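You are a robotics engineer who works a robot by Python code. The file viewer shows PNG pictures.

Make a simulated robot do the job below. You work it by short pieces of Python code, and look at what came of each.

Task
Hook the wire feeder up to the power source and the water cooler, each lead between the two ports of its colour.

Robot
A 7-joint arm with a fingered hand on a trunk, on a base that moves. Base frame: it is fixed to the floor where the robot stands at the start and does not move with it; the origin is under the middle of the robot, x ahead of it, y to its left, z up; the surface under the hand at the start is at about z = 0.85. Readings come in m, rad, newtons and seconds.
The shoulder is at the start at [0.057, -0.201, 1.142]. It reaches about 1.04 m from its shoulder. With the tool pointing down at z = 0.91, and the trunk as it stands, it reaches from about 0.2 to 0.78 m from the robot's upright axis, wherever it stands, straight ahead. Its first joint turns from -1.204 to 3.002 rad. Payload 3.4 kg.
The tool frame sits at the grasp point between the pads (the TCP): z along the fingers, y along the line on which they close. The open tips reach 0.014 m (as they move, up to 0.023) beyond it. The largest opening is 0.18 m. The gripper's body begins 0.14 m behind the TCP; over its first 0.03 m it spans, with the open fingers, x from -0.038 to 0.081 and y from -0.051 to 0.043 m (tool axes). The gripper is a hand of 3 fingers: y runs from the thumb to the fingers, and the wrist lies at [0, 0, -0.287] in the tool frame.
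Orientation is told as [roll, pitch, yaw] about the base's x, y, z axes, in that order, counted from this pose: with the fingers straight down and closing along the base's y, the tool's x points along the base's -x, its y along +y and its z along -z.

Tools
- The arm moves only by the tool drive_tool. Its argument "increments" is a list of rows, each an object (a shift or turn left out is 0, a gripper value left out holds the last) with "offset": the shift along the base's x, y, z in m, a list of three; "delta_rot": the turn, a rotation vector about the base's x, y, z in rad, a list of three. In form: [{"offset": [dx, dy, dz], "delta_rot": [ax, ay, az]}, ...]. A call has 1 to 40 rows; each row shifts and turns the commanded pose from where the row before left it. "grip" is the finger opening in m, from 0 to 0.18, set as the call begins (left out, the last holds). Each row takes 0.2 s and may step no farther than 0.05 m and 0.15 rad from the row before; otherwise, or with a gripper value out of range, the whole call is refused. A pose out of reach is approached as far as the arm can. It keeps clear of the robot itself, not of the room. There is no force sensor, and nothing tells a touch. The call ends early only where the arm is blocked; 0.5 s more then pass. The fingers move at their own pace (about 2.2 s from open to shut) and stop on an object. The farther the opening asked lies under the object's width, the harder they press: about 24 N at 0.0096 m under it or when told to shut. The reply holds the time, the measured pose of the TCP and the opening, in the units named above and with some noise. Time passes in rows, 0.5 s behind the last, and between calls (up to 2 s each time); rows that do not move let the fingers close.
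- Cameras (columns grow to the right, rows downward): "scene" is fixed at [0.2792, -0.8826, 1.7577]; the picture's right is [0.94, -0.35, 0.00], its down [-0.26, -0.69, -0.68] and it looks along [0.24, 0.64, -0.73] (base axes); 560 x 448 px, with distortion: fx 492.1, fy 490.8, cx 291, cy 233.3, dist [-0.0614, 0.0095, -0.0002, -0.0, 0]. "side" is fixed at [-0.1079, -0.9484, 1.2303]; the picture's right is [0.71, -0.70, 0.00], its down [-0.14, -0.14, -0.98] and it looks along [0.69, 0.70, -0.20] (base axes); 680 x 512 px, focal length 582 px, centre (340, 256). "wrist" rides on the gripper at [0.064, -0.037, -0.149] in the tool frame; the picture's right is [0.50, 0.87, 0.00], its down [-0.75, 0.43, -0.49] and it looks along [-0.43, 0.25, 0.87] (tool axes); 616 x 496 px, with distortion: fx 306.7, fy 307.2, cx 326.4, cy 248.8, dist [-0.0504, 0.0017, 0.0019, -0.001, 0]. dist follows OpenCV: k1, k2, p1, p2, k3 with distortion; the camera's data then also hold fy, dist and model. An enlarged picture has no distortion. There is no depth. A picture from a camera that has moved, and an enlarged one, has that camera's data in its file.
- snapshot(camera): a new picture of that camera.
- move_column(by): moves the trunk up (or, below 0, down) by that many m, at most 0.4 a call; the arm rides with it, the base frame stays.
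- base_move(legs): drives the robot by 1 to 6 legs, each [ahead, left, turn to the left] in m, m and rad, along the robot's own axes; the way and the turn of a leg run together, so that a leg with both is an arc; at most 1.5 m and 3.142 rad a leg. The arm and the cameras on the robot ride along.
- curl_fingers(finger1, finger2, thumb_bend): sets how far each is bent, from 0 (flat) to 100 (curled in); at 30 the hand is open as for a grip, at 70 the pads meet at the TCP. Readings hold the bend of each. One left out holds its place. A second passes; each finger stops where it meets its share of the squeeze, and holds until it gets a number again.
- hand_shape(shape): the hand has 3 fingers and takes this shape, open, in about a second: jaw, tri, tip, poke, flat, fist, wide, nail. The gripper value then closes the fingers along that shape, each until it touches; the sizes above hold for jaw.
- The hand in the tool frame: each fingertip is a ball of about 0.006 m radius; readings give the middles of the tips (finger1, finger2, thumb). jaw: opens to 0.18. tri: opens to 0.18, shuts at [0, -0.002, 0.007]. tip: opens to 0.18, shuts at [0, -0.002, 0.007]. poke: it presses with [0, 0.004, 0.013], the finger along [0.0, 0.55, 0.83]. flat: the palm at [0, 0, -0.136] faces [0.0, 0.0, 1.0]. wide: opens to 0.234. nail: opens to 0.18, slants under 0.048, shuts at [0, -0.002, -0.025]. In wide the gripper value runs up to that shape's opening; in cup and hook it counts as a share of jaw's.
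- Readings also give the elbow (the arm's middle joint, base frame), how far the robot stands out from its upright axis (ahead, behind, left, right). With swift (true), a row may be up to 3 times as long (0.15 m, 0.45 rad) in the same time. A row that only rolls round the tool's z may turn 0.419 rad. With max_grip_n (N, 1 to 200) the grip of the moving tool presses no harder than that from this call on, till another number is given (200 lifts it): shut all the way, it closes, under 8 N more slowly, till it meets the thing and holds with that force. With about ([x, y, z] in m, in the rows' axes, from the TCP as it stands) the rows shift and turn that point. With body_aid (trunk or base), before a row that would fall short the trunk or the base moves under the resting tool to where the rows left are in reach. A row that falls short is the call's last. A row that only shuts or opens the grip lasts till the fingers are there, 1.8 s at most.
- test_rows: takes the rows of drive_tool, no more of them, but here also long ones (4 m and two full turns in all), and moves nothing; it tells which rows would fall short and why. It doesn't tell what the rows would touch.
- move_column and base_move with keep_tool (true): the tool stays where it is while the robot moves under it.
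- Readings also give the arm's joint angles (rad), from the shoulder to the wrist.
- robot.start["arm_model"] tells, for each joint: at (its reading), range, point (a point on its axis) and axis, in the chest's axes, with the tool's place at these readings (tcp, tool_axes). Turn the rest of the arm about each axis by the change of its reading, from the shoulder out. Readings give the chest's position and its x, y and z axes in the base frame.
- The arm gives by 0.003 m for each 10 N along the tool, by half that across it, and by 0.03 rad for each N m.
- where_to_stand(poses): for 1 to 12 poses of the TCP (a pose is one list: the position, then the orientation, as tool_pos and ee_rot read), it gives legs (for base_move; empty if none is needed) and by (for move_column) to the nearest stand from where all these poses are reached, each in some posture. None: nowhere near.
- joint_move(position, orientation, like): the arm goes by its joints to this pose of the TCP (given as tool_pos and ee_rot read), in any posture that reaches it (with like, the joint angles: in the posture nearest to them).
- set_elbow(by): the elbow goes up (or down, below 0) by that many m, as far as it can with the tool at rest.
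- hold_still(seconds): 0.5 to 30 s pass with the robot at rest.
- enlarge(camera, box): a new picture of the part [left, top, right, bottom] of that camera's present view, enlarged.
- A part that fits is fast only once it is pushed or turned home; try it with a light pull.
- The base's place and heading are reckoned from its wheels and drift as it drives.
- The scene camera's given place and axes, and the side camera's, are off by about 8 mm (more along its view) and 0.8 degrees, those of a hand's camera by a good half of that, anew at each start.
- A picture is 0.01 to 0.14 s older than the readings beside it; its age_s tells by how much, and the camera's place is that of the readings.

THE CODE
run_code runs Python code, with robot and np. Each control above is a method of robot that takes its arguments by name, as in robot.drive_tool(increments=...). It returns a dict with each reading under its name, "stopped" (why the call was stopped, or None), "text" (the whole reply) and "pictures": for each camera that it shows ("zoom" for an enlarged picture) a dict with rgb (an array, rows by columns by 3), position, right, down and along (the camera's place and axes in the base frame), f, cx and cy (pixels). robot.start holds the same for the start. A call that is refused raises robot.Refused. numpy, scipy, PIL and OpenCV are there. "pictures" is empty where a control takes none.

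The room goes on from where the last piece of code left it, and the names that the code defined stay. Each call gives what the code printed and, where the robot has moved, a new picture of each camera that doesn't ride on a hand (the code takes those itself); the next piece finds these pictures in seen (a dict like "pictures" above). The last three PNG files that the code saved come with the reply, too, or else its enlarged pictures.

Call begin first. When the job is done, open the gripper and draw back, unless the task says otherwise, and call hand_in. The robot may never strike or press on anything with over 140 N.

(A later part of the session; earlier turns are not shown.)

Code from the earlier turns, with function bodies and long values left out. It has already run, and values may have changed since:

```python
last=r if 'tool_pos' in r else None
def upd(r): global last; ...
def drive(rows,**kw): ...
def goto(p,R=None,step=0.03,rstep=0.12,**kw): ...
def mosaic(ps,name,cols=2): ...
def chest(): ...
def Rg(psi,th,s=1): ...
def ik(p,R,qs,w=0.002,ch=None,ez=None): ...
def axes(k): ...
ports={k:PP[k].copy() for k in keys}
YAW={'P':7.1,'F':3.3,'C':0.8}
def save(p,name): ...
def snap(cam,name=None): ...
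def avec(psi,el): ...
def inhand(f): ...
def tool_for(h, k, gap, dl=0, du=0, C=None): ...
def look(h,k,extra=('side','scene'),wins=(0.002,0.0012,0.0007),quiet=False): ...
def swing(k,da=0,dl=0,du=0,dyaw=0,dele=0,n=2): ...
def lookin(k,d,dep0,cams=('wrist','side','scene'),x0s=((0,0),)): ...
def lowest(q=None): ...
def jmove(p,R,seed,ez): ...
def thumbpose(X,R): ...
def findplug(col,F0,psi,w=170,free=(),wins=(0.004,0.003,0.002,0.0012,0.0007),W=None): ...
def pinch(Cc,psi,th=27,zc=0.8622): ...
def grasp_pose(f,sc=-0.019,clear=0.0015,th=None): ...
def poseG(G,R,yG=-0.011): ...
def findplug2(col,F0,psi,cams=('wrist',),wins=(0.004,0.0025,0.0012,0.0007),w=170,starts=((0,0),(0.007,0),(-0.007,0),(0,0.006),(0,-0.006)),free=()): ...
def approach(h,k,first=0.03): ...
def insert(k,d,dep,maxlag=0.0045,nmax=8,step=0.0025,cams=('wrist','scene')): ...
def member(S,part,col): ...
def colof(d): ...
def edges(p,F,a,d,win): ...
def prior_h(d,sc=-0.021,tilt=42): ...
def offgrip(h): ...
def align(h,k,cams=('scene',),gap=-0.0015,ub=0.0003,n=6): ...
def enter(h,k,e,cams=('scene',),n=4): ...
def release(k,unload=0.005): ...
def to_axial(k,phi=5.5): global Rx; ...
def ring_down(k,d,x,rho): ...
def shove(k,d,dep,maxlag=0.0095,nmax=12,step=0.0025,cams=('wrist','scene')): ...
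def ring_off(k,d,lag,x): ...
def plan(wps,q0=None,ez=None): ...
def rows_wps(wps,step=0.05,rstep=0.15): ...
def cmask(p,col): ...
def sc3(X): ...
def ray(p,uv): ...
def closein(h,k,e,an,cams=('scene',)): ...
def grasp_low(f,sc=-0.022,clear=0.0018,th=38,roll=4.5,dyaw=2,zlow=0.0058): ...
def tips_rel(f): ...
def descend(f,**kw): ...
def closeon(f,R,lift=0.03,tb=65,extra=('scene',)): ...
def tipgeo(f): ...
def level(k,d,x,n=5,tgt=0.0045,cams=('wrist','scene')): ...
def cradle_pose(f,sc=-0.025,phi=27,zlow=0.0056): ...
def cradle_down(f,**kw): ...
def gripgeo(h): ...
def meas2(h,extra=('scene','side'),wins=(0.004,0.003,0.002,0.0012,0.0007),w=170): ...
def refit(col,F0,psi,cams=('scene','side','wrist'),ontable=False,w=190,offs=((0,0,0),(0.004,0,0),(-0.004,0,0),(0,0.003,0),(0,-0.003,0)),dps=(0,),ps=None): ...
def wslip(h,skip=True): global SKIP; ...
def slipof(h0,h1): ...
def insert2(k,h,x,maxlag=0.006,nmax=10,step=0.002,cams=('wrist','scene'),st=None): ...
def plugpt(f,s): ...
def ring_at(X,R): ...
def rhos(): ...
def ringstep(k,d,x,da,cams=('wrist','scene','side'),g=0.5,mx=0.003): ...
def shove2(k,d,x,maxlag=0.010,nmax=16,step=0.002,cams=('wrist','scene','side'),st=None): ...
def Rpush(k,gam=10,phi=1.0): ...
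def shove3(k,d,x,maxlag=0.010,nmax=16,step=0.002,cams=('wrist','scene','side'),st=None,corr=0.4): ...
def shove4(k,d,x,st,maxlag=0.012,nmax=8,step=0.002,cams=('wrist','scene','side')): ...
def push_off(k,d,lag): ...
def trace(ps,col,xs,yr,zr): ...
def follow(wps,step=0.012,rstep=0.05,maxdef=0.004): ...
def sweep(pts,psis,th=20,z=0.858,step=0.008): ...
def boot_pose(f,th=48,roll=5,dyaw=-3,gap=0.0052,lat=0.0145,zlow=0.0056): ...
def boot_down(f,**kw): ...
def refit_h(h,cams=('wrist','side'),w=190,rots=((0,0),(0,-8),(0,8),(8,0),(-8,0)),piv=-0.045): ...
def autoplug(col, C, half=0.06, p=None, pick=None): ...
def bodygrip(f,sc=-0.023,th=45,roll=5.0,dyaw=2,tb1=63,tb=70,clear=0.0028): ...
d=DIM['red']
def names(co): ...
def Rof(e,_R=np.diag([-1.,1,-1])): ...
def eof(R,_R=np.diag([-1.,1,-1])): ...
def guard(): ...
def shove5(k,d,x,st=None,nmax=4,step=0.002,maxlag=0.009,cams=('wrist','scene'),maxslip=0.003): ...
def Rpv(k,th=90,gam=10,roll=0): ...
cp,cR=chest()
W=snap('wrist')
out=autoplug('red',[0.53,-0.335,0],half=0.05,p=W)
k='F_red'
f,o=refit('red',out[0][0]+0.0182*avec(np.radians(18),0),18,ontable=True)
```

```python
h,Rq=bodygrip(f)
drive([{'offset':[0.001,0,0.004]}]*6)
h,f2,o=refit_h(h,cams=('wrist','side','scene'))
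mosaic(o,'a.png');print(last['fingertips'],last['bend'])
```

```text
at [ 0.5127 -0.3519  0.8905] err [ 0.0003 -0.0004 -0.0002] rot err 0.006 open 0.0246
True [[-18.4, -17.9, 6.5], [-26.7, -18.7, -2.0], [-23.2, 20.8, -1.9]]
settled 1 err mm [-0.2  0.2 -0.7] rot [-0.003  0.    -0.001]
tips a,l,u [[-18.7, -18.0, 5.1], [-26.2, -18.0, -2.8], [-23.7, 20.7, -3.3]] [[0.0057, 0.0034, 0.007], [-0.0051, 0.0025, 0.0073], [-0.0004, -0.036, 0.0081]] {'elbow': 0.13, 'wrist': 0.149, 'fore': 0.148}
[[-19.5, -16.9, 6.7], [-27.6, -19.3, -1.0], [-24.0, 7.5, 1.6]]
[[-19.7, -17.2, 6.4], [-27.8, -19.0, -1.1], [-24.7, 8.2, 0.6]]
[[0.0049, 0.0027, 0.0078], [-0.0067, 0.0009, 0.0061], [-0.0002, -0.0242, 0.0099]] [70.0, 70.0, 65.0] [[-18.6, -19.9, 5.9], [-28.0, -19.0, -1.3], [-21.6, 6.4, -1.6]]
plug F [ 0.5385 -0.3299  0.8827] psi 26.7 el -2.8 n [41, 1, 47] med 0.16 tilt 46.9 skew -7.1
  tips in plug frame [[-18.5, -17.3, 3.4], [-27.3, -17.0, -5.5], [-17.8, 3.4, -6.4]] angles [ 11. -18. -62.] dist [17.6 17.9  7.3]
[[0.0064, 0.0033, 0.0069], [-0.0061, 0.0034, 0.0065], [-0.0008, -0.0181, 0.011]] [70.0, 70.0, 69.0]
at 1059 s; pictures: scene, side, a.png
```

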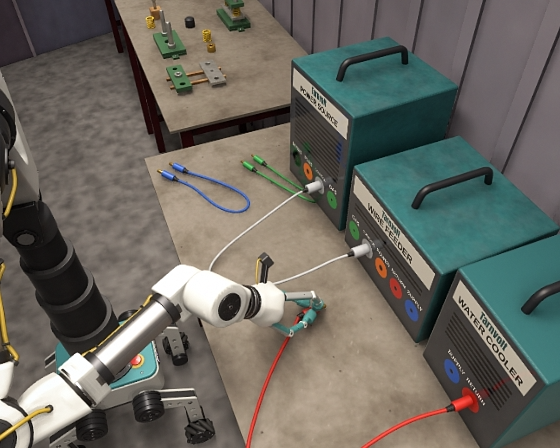

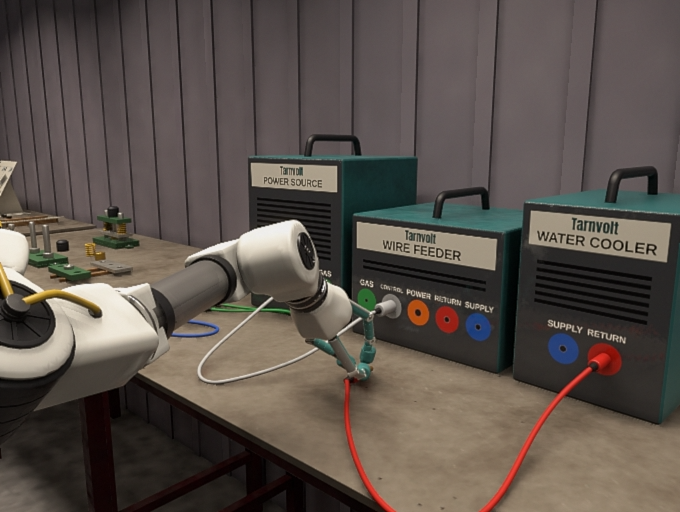

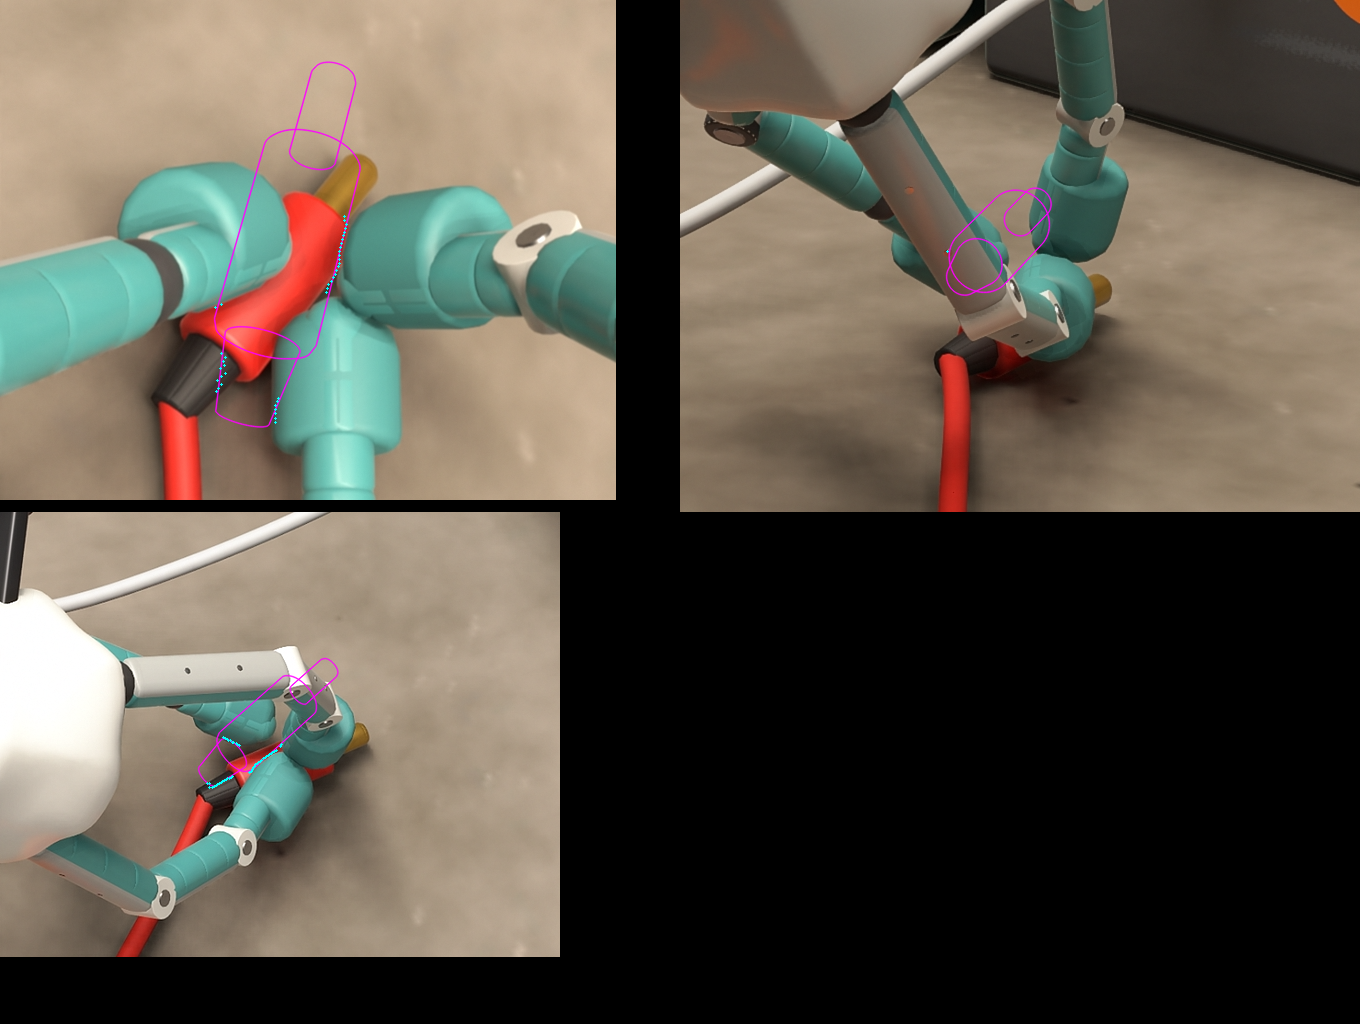

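```python
upd(robot.curl_fingers(thumb_bend=57.5))
goto([0.515,-0.355,0.905],Rg(10,30),step=0.015)
W=snap('wrist');out=autoplug('red',[0.52,-0.34,0],half=0.04,p=W)
ps_=(out[0][1]+90)%180-90
f,o=refit('red',out[0][0]+0.0182*avec(np.radians(ps_),0),ps_,ontable=True,dps=(0,-6,6))
mosaic(o,'a.png');print(last['joint angles'],lowest())
```

```text
at [ 0.5131 -0.355   0.9031] err [-0.0019  0.     -0.0019] rot err 0.003 open 0.0247
blob [ 0.5278 -0.3445  0.8596] axis -175 area 717 [18. 38.]
F [ 0.5447 -0.3427  0.8604] psi 5.5 el 0.0 [75, 144, 217] 0.12
[-0.061, 0.984, -0.194, 2.253, 0.695, -1.279, 2.077] {'elbow': 0.149, 'wrist': 0.234, 'fore': 0.233}
at 1061 s; pictures: scene, side, a.png
```

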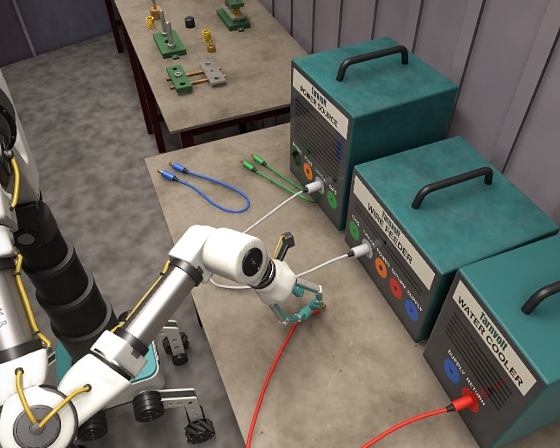

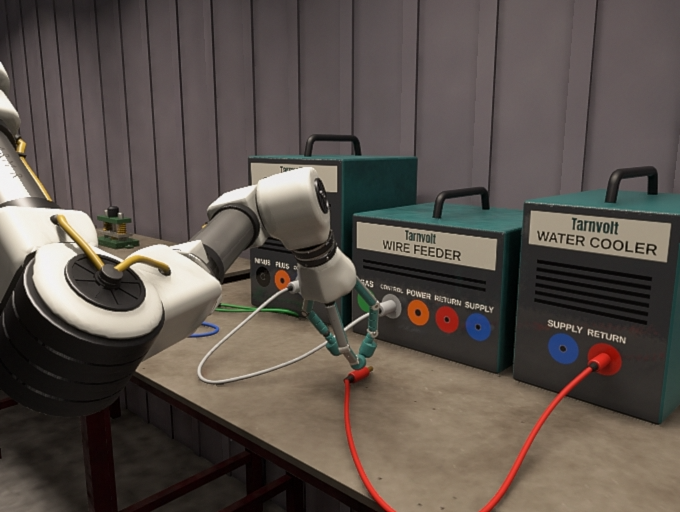

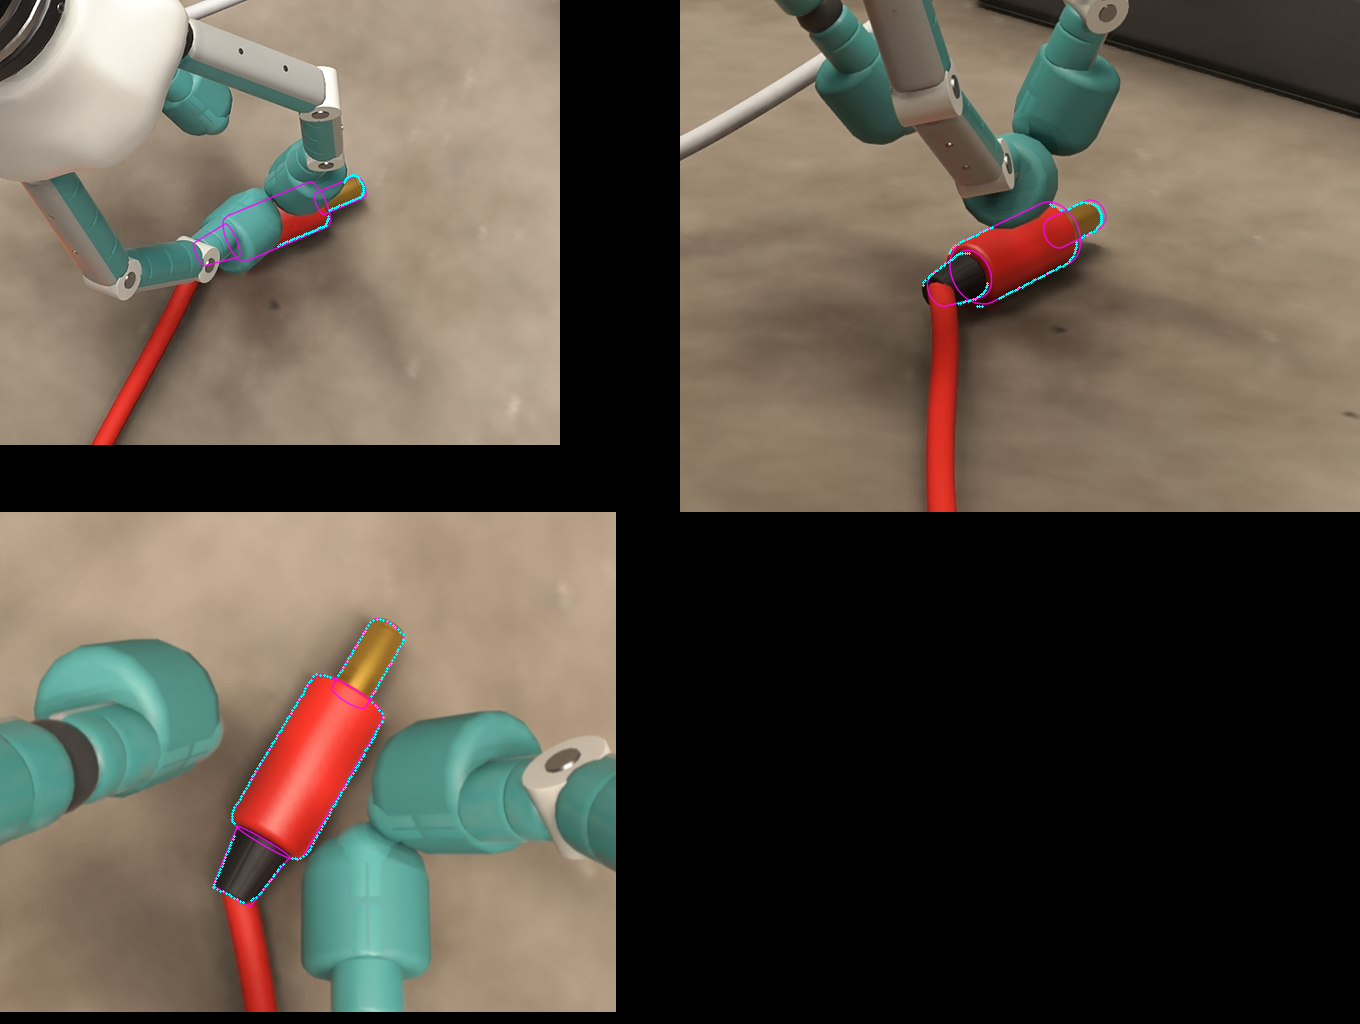

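```python
TH=30
h,Rq=bodygrip(f,th=30,roll=2.0,dyaw=3,clear=0.0025,sc=-0.023)
h,f2,o1=refit_h(h,cams=('wrist','side'))
drive([{'offset':[0.0005,0,0.003]}]*7)
h,f2,o=refit_h(h,cams=('wrist','side'))
mosaic(o1+o,'a.png');print(last['fingertips'],last['bend'])
```

```text
at [ 0.5192 -0.3588  0.892 ] err [-0.0003  0.0008  0.0012] rot err 0.009 open 0.0247
True [[-18.6, -15.9, 4.2], [-29.5, -16.8, -1.7], [-26.1, 22.5, -0.7]]
settled 1 err mm [ 0.9  0.5 -0.2] rot [ 0.001 -0.004 -0.002]
tips a,l,u [[-18.0, -18.9, 2.4], [-25.5, -16.0, -4.6], [-26.2, 20.6, -2.0]] [[0.0066, 0.0044, 0.0073], [-0.0032, 0.0009, 0.0097], [-0.0001, -0.0356, 0.007]] {'elbow': 0.129, 'wrist': 0.196, 'fore': 0.193}
[[-19.1, -18.1, 2.2], [-28.4, -18.5, -2.2], [-24.3, 9.8, -2.5]]
[[-17.3, -17.5, 1.8], [-26.2, -17.5, -2.5], [-24.8, 10.2, -2.5]]
[[0.007, 0.0044, 0.0073], [-0.0049, 0.0048, 0.0067], [-0.0004, -0.0219, 0.0105]] [69.0, 70.0, 66.0] [[-17.0, -17.1, 5.4], [-27.6, -18.2, -0.0], [-23.2, 8.7, -1.9]]
plug F [ 0.548  -0.3469  0.8611] psi 6.4 el 2.0 n [186, 34] med 0.08 tilt 28.1 skew 2.3
  tips in plug frame [[-20.0, -12.3, 4.7], [-30.7, -13.2, -0.4], [-26.0, 13.6, -2.4]] angles [ 21.  -2. -10.] dist [13.1 13.2 13.8]
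plug F [ 0.5517 -0.3523  0.8766] psi -1.2 el 2.2 n [182, 34] med 0.08 tilt 27.9 skew 9.9
  tips in plug frame [[-19.0, -14.5, 7.2], [-30.9, -15.2, -0.6], [-25.8, 12.6, -0.4]] angles [26. -2. -2.] dist [16.1 15.2 12.6]
[[0.0051, 0.0074, 0.0066], [-0.009, 0.0059, 0.008], [0.0001, -0.0206, 0.0117]] [70.0, 68.0, 68.0]
at 1073 s; pictures: scene, side, a.png
```

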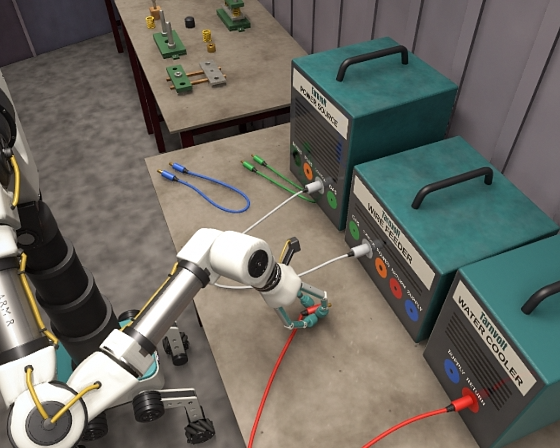

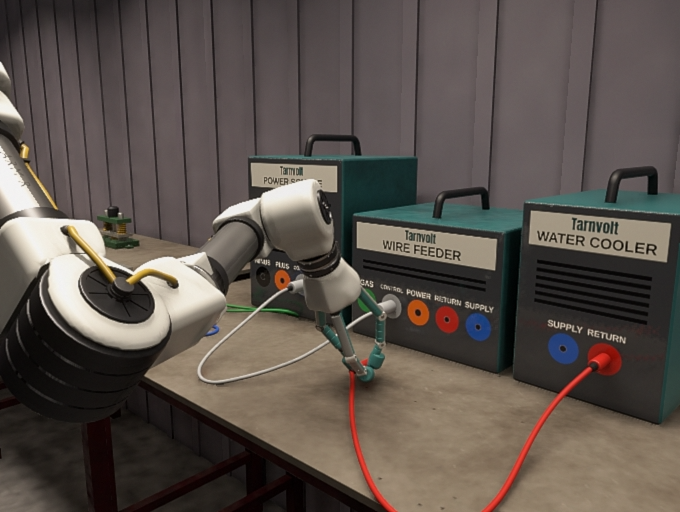

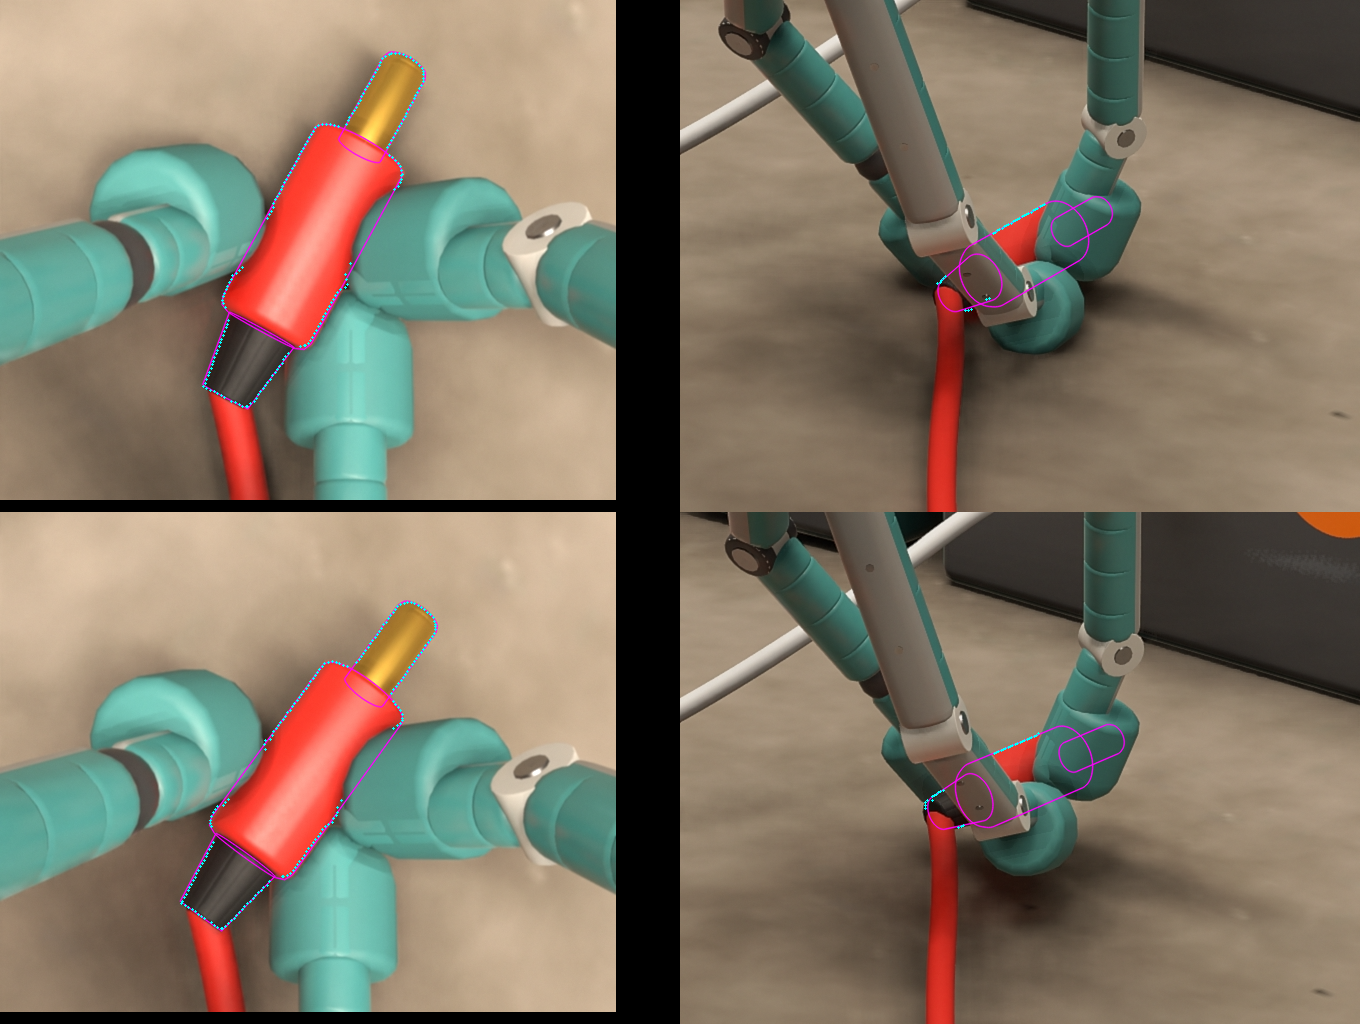

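```python
pt,Rt=tool_for(h,k,0.05,du=-0.03)
goto(pt,Rt,step=0.012,rstep=0.05)
h,f2,o=refit_h(h,cams=('wrist','scene'));print(last['fingertips'])
pt,Rt=tool_for(h,k,0.02)
goto(pt,Rt,step=0.01,rstep=0.05)
h,f2,o=refit_h(h,cams=('wrist','scene'));print(last['fingertips'])
h,e,an,o=look(h,k,extra=('side','scene'))
mosaic(o,'a.png');print(last['joint angles'],lowest())
```

```text
at [ 0.5991 -0.4059  0.9037] err [-0.0013  0.0005 -0.0021] rot err 0.012 open 0.0124
plug F [ 0.6259 -0.393   0.8928] psi 3.4 el -6.4 n [163, 86] med 0.07 tilt 34.7 skew 9.2
  tips in plug frame [[-18.8, -12.9, 5.4], [-30.2, -13.3, -0.4], [-23.6, 12.2, -4.0]] angles [ 23.  -2. -18.] dist [13.9 13.3 12.8]
[[0.0064, 0.0031, 0.0073], [-0.0062, 0.0016, 0.0056], [0.0006, -0.0225, 0.0143]]
at [ 0.6317 -0.4075  0.9353] err [ 0.002  -0.0002  0.0021] rot err 0.004 open 0.0124
plug F [ 0.6588 -0.3947  0.9274] psi 3.6 el 0.7 n [163, 88] med 0.08 tilt 34.0 skew 9.0
  tips in plug frame [[-18.0, -12.7, 5.7], [-29.4, -13.0, 0.1], [-22.9, 12.4, -3.5]] angles [ 24.   0. -16.] dist [13.9 13.  12.9]
[[0.0064, 0.0031, 0.0073], [-0.0062, 0.0016, 0.0056], [0.0006, -0.0225, 0.0143]]
tip a,l,u [-18.8   0.4   1. ] yaw,el [0.3 1.2] n [165, 79, 88] shift [-0.5  0.8 -0.1] | in hand [19.3 -6.4 24.1] tilt 33.5 skew 9.0
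[0.293, 0.944, -0.298, 1.913, 0.853, -1.215, 1.819] {'elbow': 0.152, 'wrist': 0.252, 'fore': 0.257}
at 1077 s; pictures: scene, side, a.png
```

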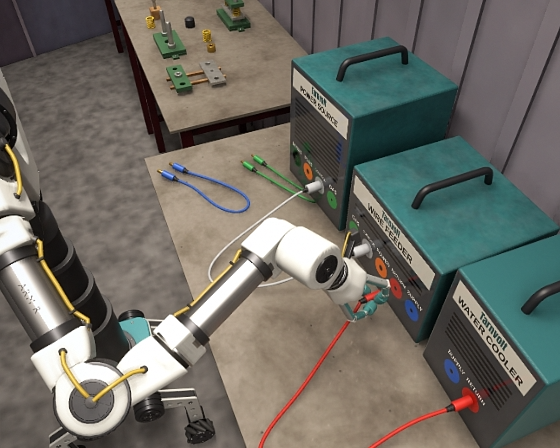

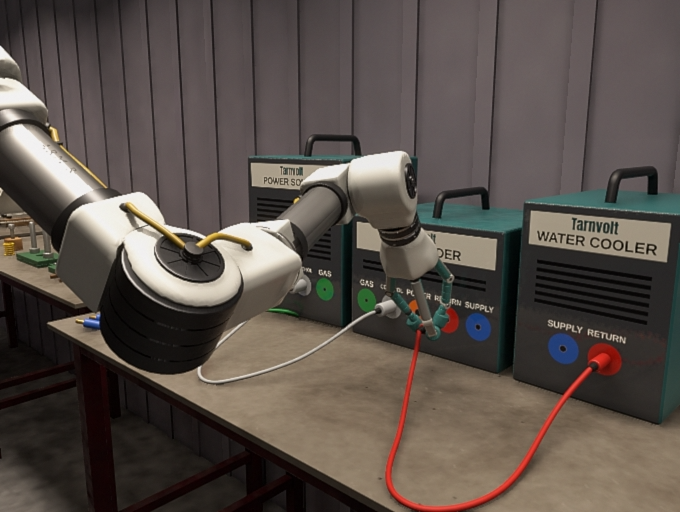

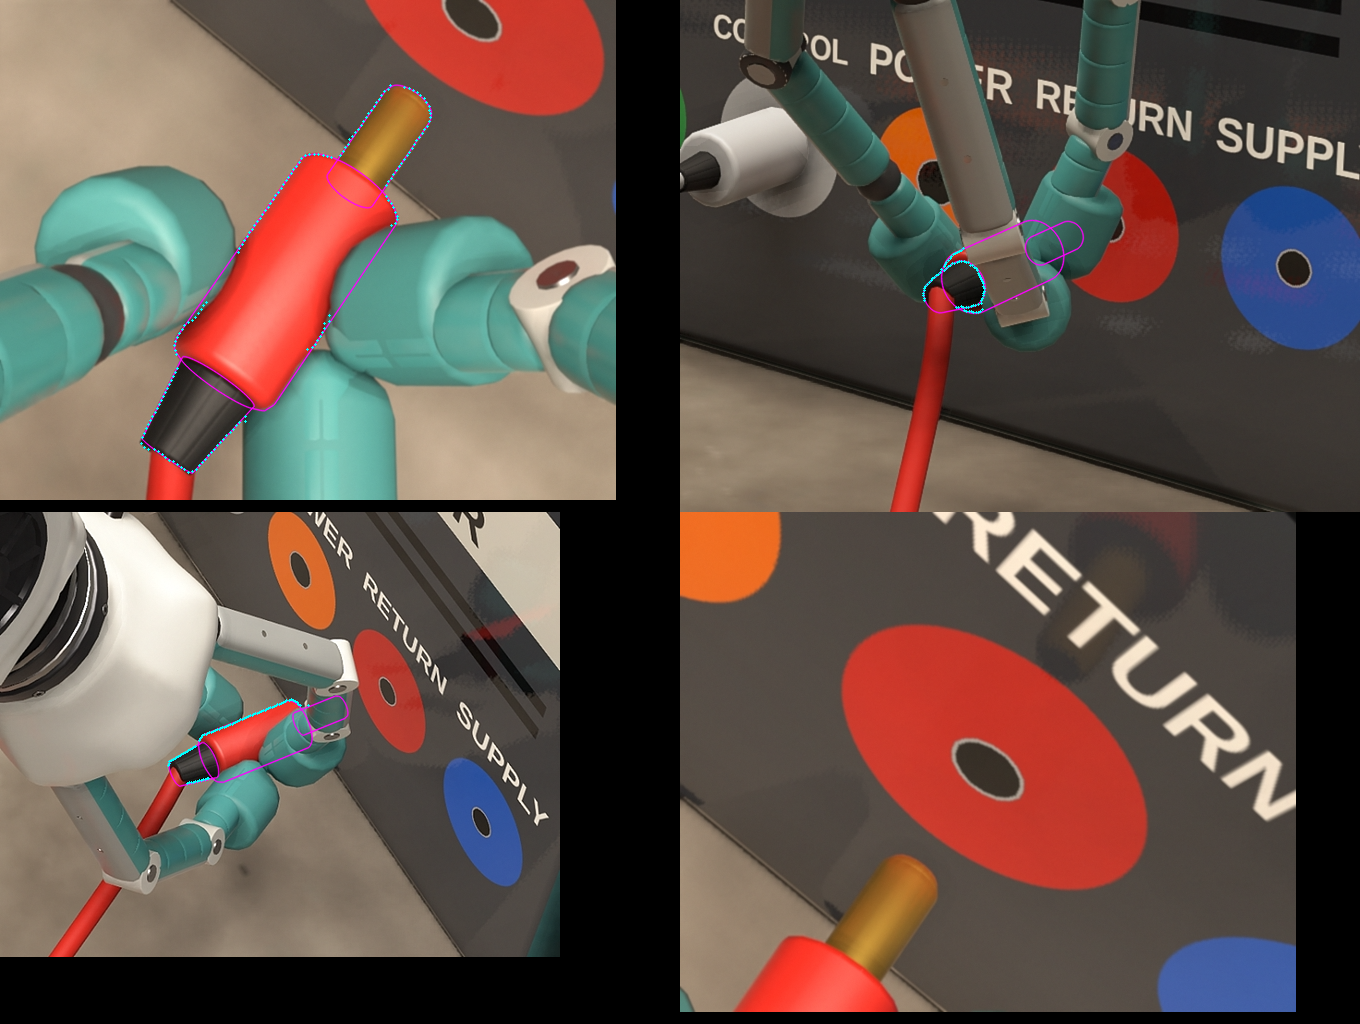

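```python
cm=('scene','side')
h,e,an,o=closein(h,k,e,an,cm)
h,e,o=enter(h,k,e,cm)
x,f,o=lookin(k,d,[max(e[0],0.0005),e[0]+0.001],cams=('wrist','scene','side'));gripgeo(inhand(f))
st5=None
while x[0]<0.0045:
    x,o,st5=shove5(k,d,x,st=st5,nmax=1,step=0.0015,cams=('wrist','scene','side'))
    if st5['lag2']>0.0035: break
mosaic(o,'a.png');print(last['fingertips'],last['bend'])
```

```text
tip a,l,u [-13.3   0.5  -0.6] yaw,el [-0.1 -0.1] n [155, 86, 81] shift [ 0.5  1.3 -0.3] | in hand [19.  -7.8 24.9] tilt 33.0 skew 9.1
tip a,l,u [-7.8 -0.6 -0.4] yaw,el [-0.   0.2] n [145, 86, 81] shift [ 0.   1.  -0.3] | in hand [19.4 -7.7 22.3] tilt 32.6 skew 8.9
tip a,l,u [-3.2 -0.   0.3] yaw,el [-0.2  0.2] n [136, 89, 82] shift [-1.5  0.8 -0.7] | in hand [21.1 -7.  23.2] tilt 32.6 skew 9.0
cmd 2.0 moved [2.5 0.6 0.2] tip a,l,u [-0.5  0.4  1.3] yaw,el [-0.1  0.7] n [137, 87, 82] shift [-0.4  1.7 -0.4] | in hand [20.3 -6.1 22.3] tilt 32.2 skew 8.9
cmd 4.0 moved [ 4.8 -0.1 -1.1] tip a,l,u [ 1.2 -0.   0.4] yaw,el [-0.   0.4] n [139, 88, 81] shift [-1.   1.  -0.3] | in hand [20.7 -7.  22.1] tilt 32.5 skew 8.9
cmd 6.0 moved [ 7.2 -1.   0.3] tip a,l,u [3.7 0.2 1.3] yaw,el [0.7 1.2] n [125, 87, 81] shift [-0.9  0.1 -0.6] | in hand [20.9 -8.7 22.7] tilt 31.8 skew 8.2
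depth 3.8 of 17.8 yaw 0.7 el 0.9 off 0.1 1.1 score 218 tips [[-31.6, -15.0, 6.7], [-43.2, -15.3, 1.3], [-36.6, 10.1, -2.5]]
  tips in plug frame [[-17.6, -14.8, 6.1], [-29.3, -15.0, 0.9], [-22.5, 10.4, -3.0]] angles [ 22.   3. -16.] dist [16.  15.  10.8]
depth 4.0 of 17.8 yaw 0.6 el 1.1 off 0.2 1.1 score 221 tips [[-31.7, -15.0, 6.9], [-43.3, -15.3, 1.5], [-36.7, 10.1, -2.3]]
  tips in plug frame [[-17.9, -14.9, 6.4], [-29.6, -15.1, 1.1], [-22.8, 10.2, -2.7]] angles [ 23.   4. -15.] dist [16.2 15.1 10.6]
      cmd 1.5 armlag 1.6 total lag 1.3 [[6, 3, 7], [-6, 2, 6], [1, -22, 14]]
depth 4.6 of 17.8 yaw 0.6 el 1.6 off 0.1 1.1 score 225 tips [[-30.8, -13.8, 6.8], [-42.4, -14.2, 1.4], [-35.9, 11.2, -2.4]]
  tips in plug frame [[-17.5, -13.7, 6.6], [-29.3, -13.9, 1.5], [-22.6, 11.4, -2.4]] angles [ 26.   6. -12.] dist [15.2 14.  11.7]
      cmd 3.0 armlag 2.2 total lag 2.2 [[6, 3, 7], [-6, 2, 6], [1, -22, 14]]
[[0.0064, 0.0031, 0.0073], [-0.0062, 0.0016, 0.0056], [0.0006, -0.0225, 0.0143]] [70.0, 70.0, 69.0]
at 1082 s; pictures: scene, side, a.png
```

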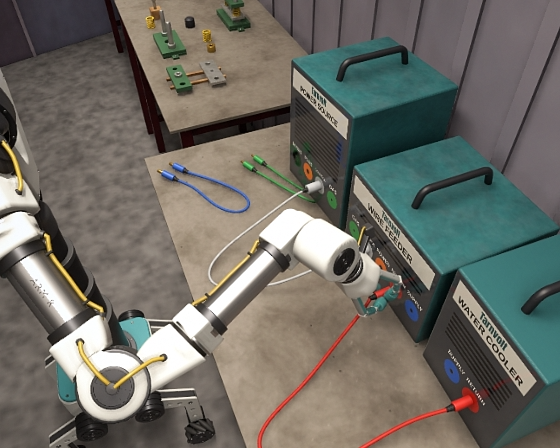

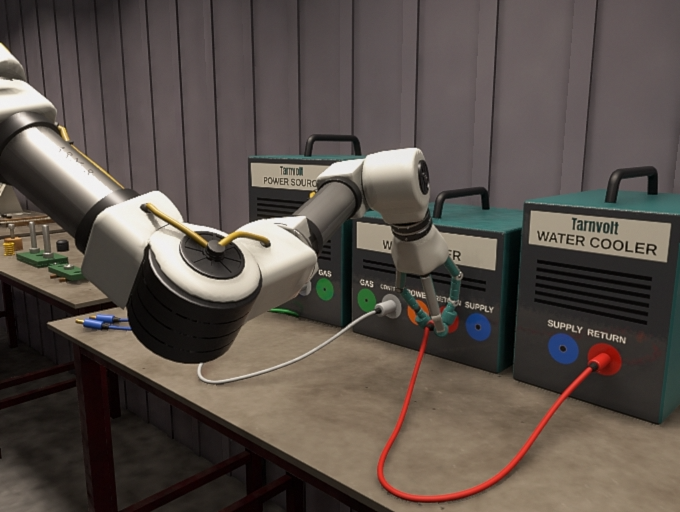

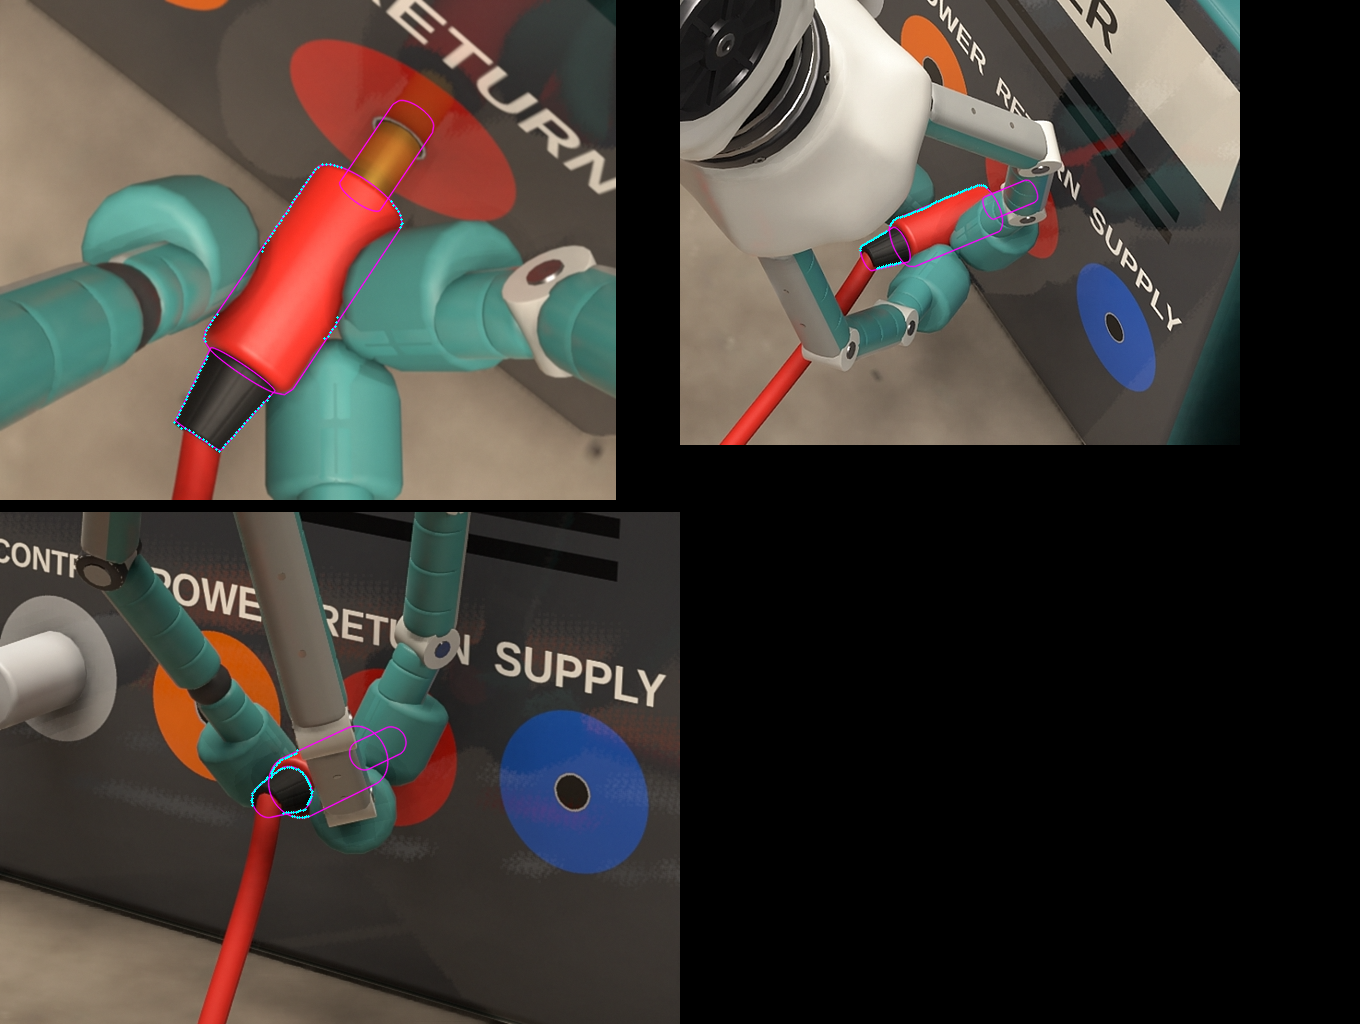

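```python
cm3=('wrist','scene','side')
swing(k,du=-0.001,n=1)
x,f,o=lookin(k,d,[x[0],x[0]+0.002],cams=cm3);gripgeo(inhand(f))
if x[4]>0.0007:
    swing(k,du=-0.0007,n=1)
    x,f,o=lookin(k,d,[x[0],x[0]+0.002],cams=cm3);gripgeo(inhand(f))
x,o,st5=shove5(k,d,x,st=st5,nmax=1,step=0.0012,cams=cm3)
mosaic(o,'a.png');print(last['fingertips'],last['bend'])
```

```text
depth 4.8 of 17.8 yaw 0.6 el 2.3 off 0.2 0.9 score 226 tips [[-30.5, -13.9, 6.5], [-42.1, -14.2, 1.1], [-35.5, 11.2, -2.7]]
  tips in plug frame [[-17.4, -13.7, 6.8], [-29.2, -14.0, 1.8], [-22.6, 11.4, -2.2]] angles [ 26.   7. -11.] dist [15.3 14.1 11.6]
depth 4.8 of 17.8 yaw 0.4 el 2.9 off 0.2 1.0 score 215 tips [[-29.6, -13.0, 5.0], [-41.1, -13.3, -0.4], [-34.6, 12.1, -4.2]]
  tips in plug frame [[-16.4, -13.0, 5.5], [-28.3, -13.2, 0.7], [-21.8, 12.1, -3.4]] angles [ 23.   3. -15.] dist [14.1 13.2 12.6]
depth 5.1 of 17.8 yaw -0.1 el 3.0 off 0.2 0.6 score 231 tips [[-29.7, -13.9, 5.3], [-41.3, -14.2, -0.1], [-34.7, 11.2, -3.9]]
  tips in plug frame [[-16.7, -14.2, 6.2], [-28.6, -14.5, 1.4], [-22.2, 10.9, -2.7]] angles [ 24.   5. -14.] dist [15.5 14.6 11.2]
      cmd 4.2 armlag 2.3 total lag 2.9 [[6, 3, 7], [-6, 2, 6], [1, -22, 14]]
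[[0.0064, 0.0031, 0.0073], [-0.0062, 0.0016, 0.0056], [0.0006, -0.0225, 0.0143]] [70.0, 70.0, 69.0]
at 1084 s; pictures: scene, side, a.png
```

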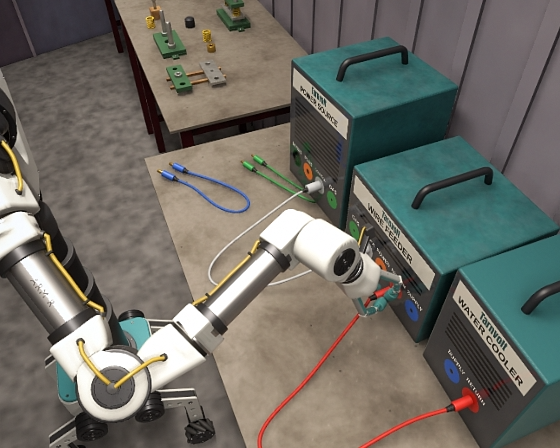

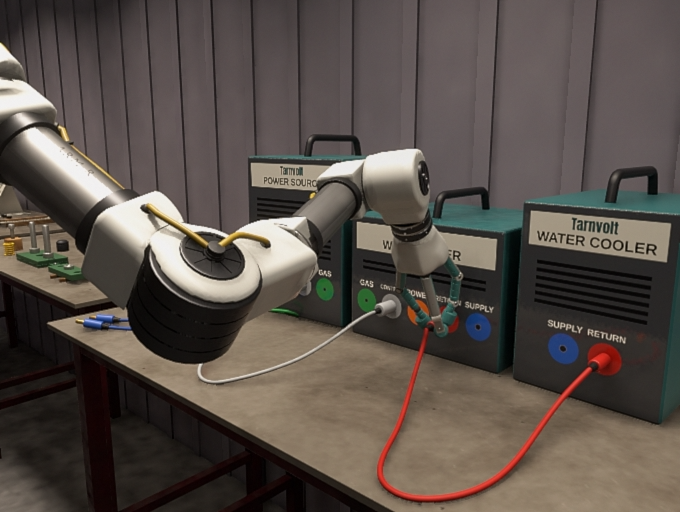

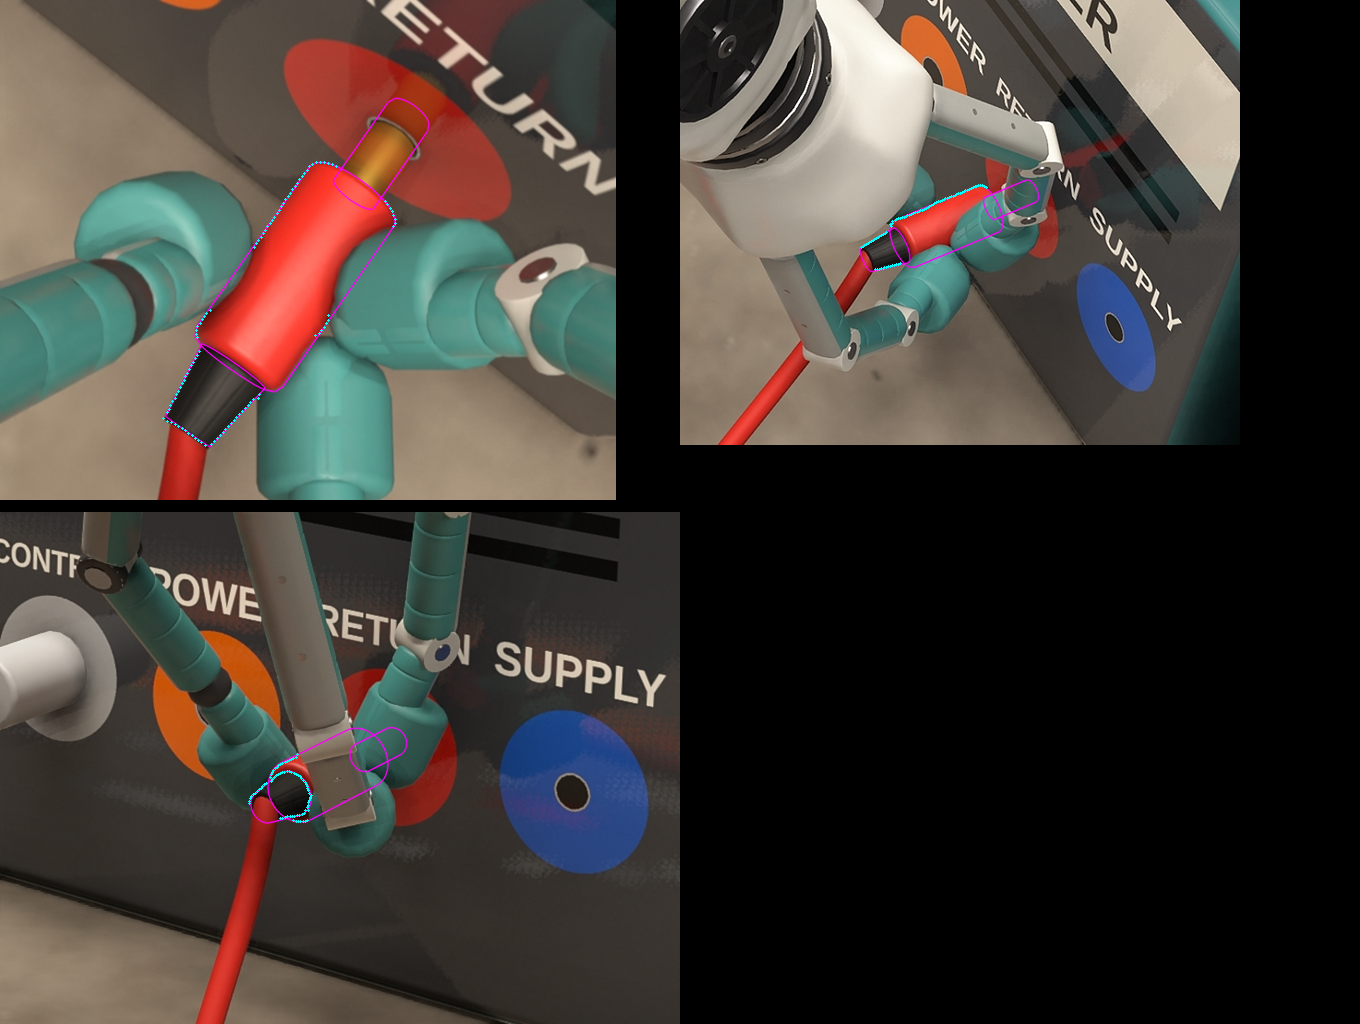

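```python
swing(k,du=0.0013,n=1)
for i in range(3):
    x,o,st5=shove5(k,d,x,st=st5,nmax=1,step=0.0013,cams=cm3)
    if st5['lag2']>0.0058 or abs(x[1:3]).max()>0.065: break
mosaic(o,'a.png');print(last['fingertips'],last['bend'])
```

```text
depth 5.5 of 17.8 yaw -0.2 el 3.3 off 0.2 1.0 score 222 tips [[-31.7, -13.5, 5.7], [-41.2, -12.8, -0.8], [-34.7, 11.2, -4.0]]
  tips in plug frame [[-19.0, -13.8, 6.4], [-28.9, -13.2, 0.5], [-22.7, 10.9, -3.1]] angles [ 25.   2. -16.] dist [15.3 13.2 11.3]
      cmd 5.5 armlag 3.5 total lag 3.8 [[5, 2, 6], [-6, 0, 6], [1, -22, 14]]
depth 5.9 of 17.8 yaw 0.3 el 3.5 off 0.2 0.8 score 215 tips [[-29.9, -14.4, 5.6], [-39.9, -14.9, -1.3], [-33.0, 10.4, -4.1]]
  tips in plug frame [[-17.7, -14.4, 6.6], [-28.1, -14.9, 0.4], [-21.3, 10.4, -2.8]] angles [ 25.   1. -15.] dist [15.9 14.9 10.7]
      cmd 6.8 armlag 3.1 total lag 4.7 [[5, 2, 6], [-7, 1, 6], [1, -22, 14]]
depth 8.0 of 17.8 yaw -0.5 el 2.6 off 0.2 0.8 score 210 tips [[-28.3, -14.6, 5.0], [-38.3, -15.1, -1.9], [-31.3, 10.2, -4.7]]
  tips in plug frame [[-18.1, -15.1, 5.5], [-28.4, -15.7, -1.0], [-21.8, 9.6, -4.0]] angles [ 20.  -3. -23.] dist [16.1 15.7 10.4]
      cmd 8.1 armlag 2.8 total lag 3.9 [[5, 2, 6], [-7, 1, 6], [1, -22, 14]]
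[[0.005, 0.0025, 0.0058], [-0.0071, 0.0014, 0.0062], [0.0006, -0.0225, 0.0143]] [70.0, 70.0, 69.0]
at 1087 s; pictures: scene, side, a.png
```

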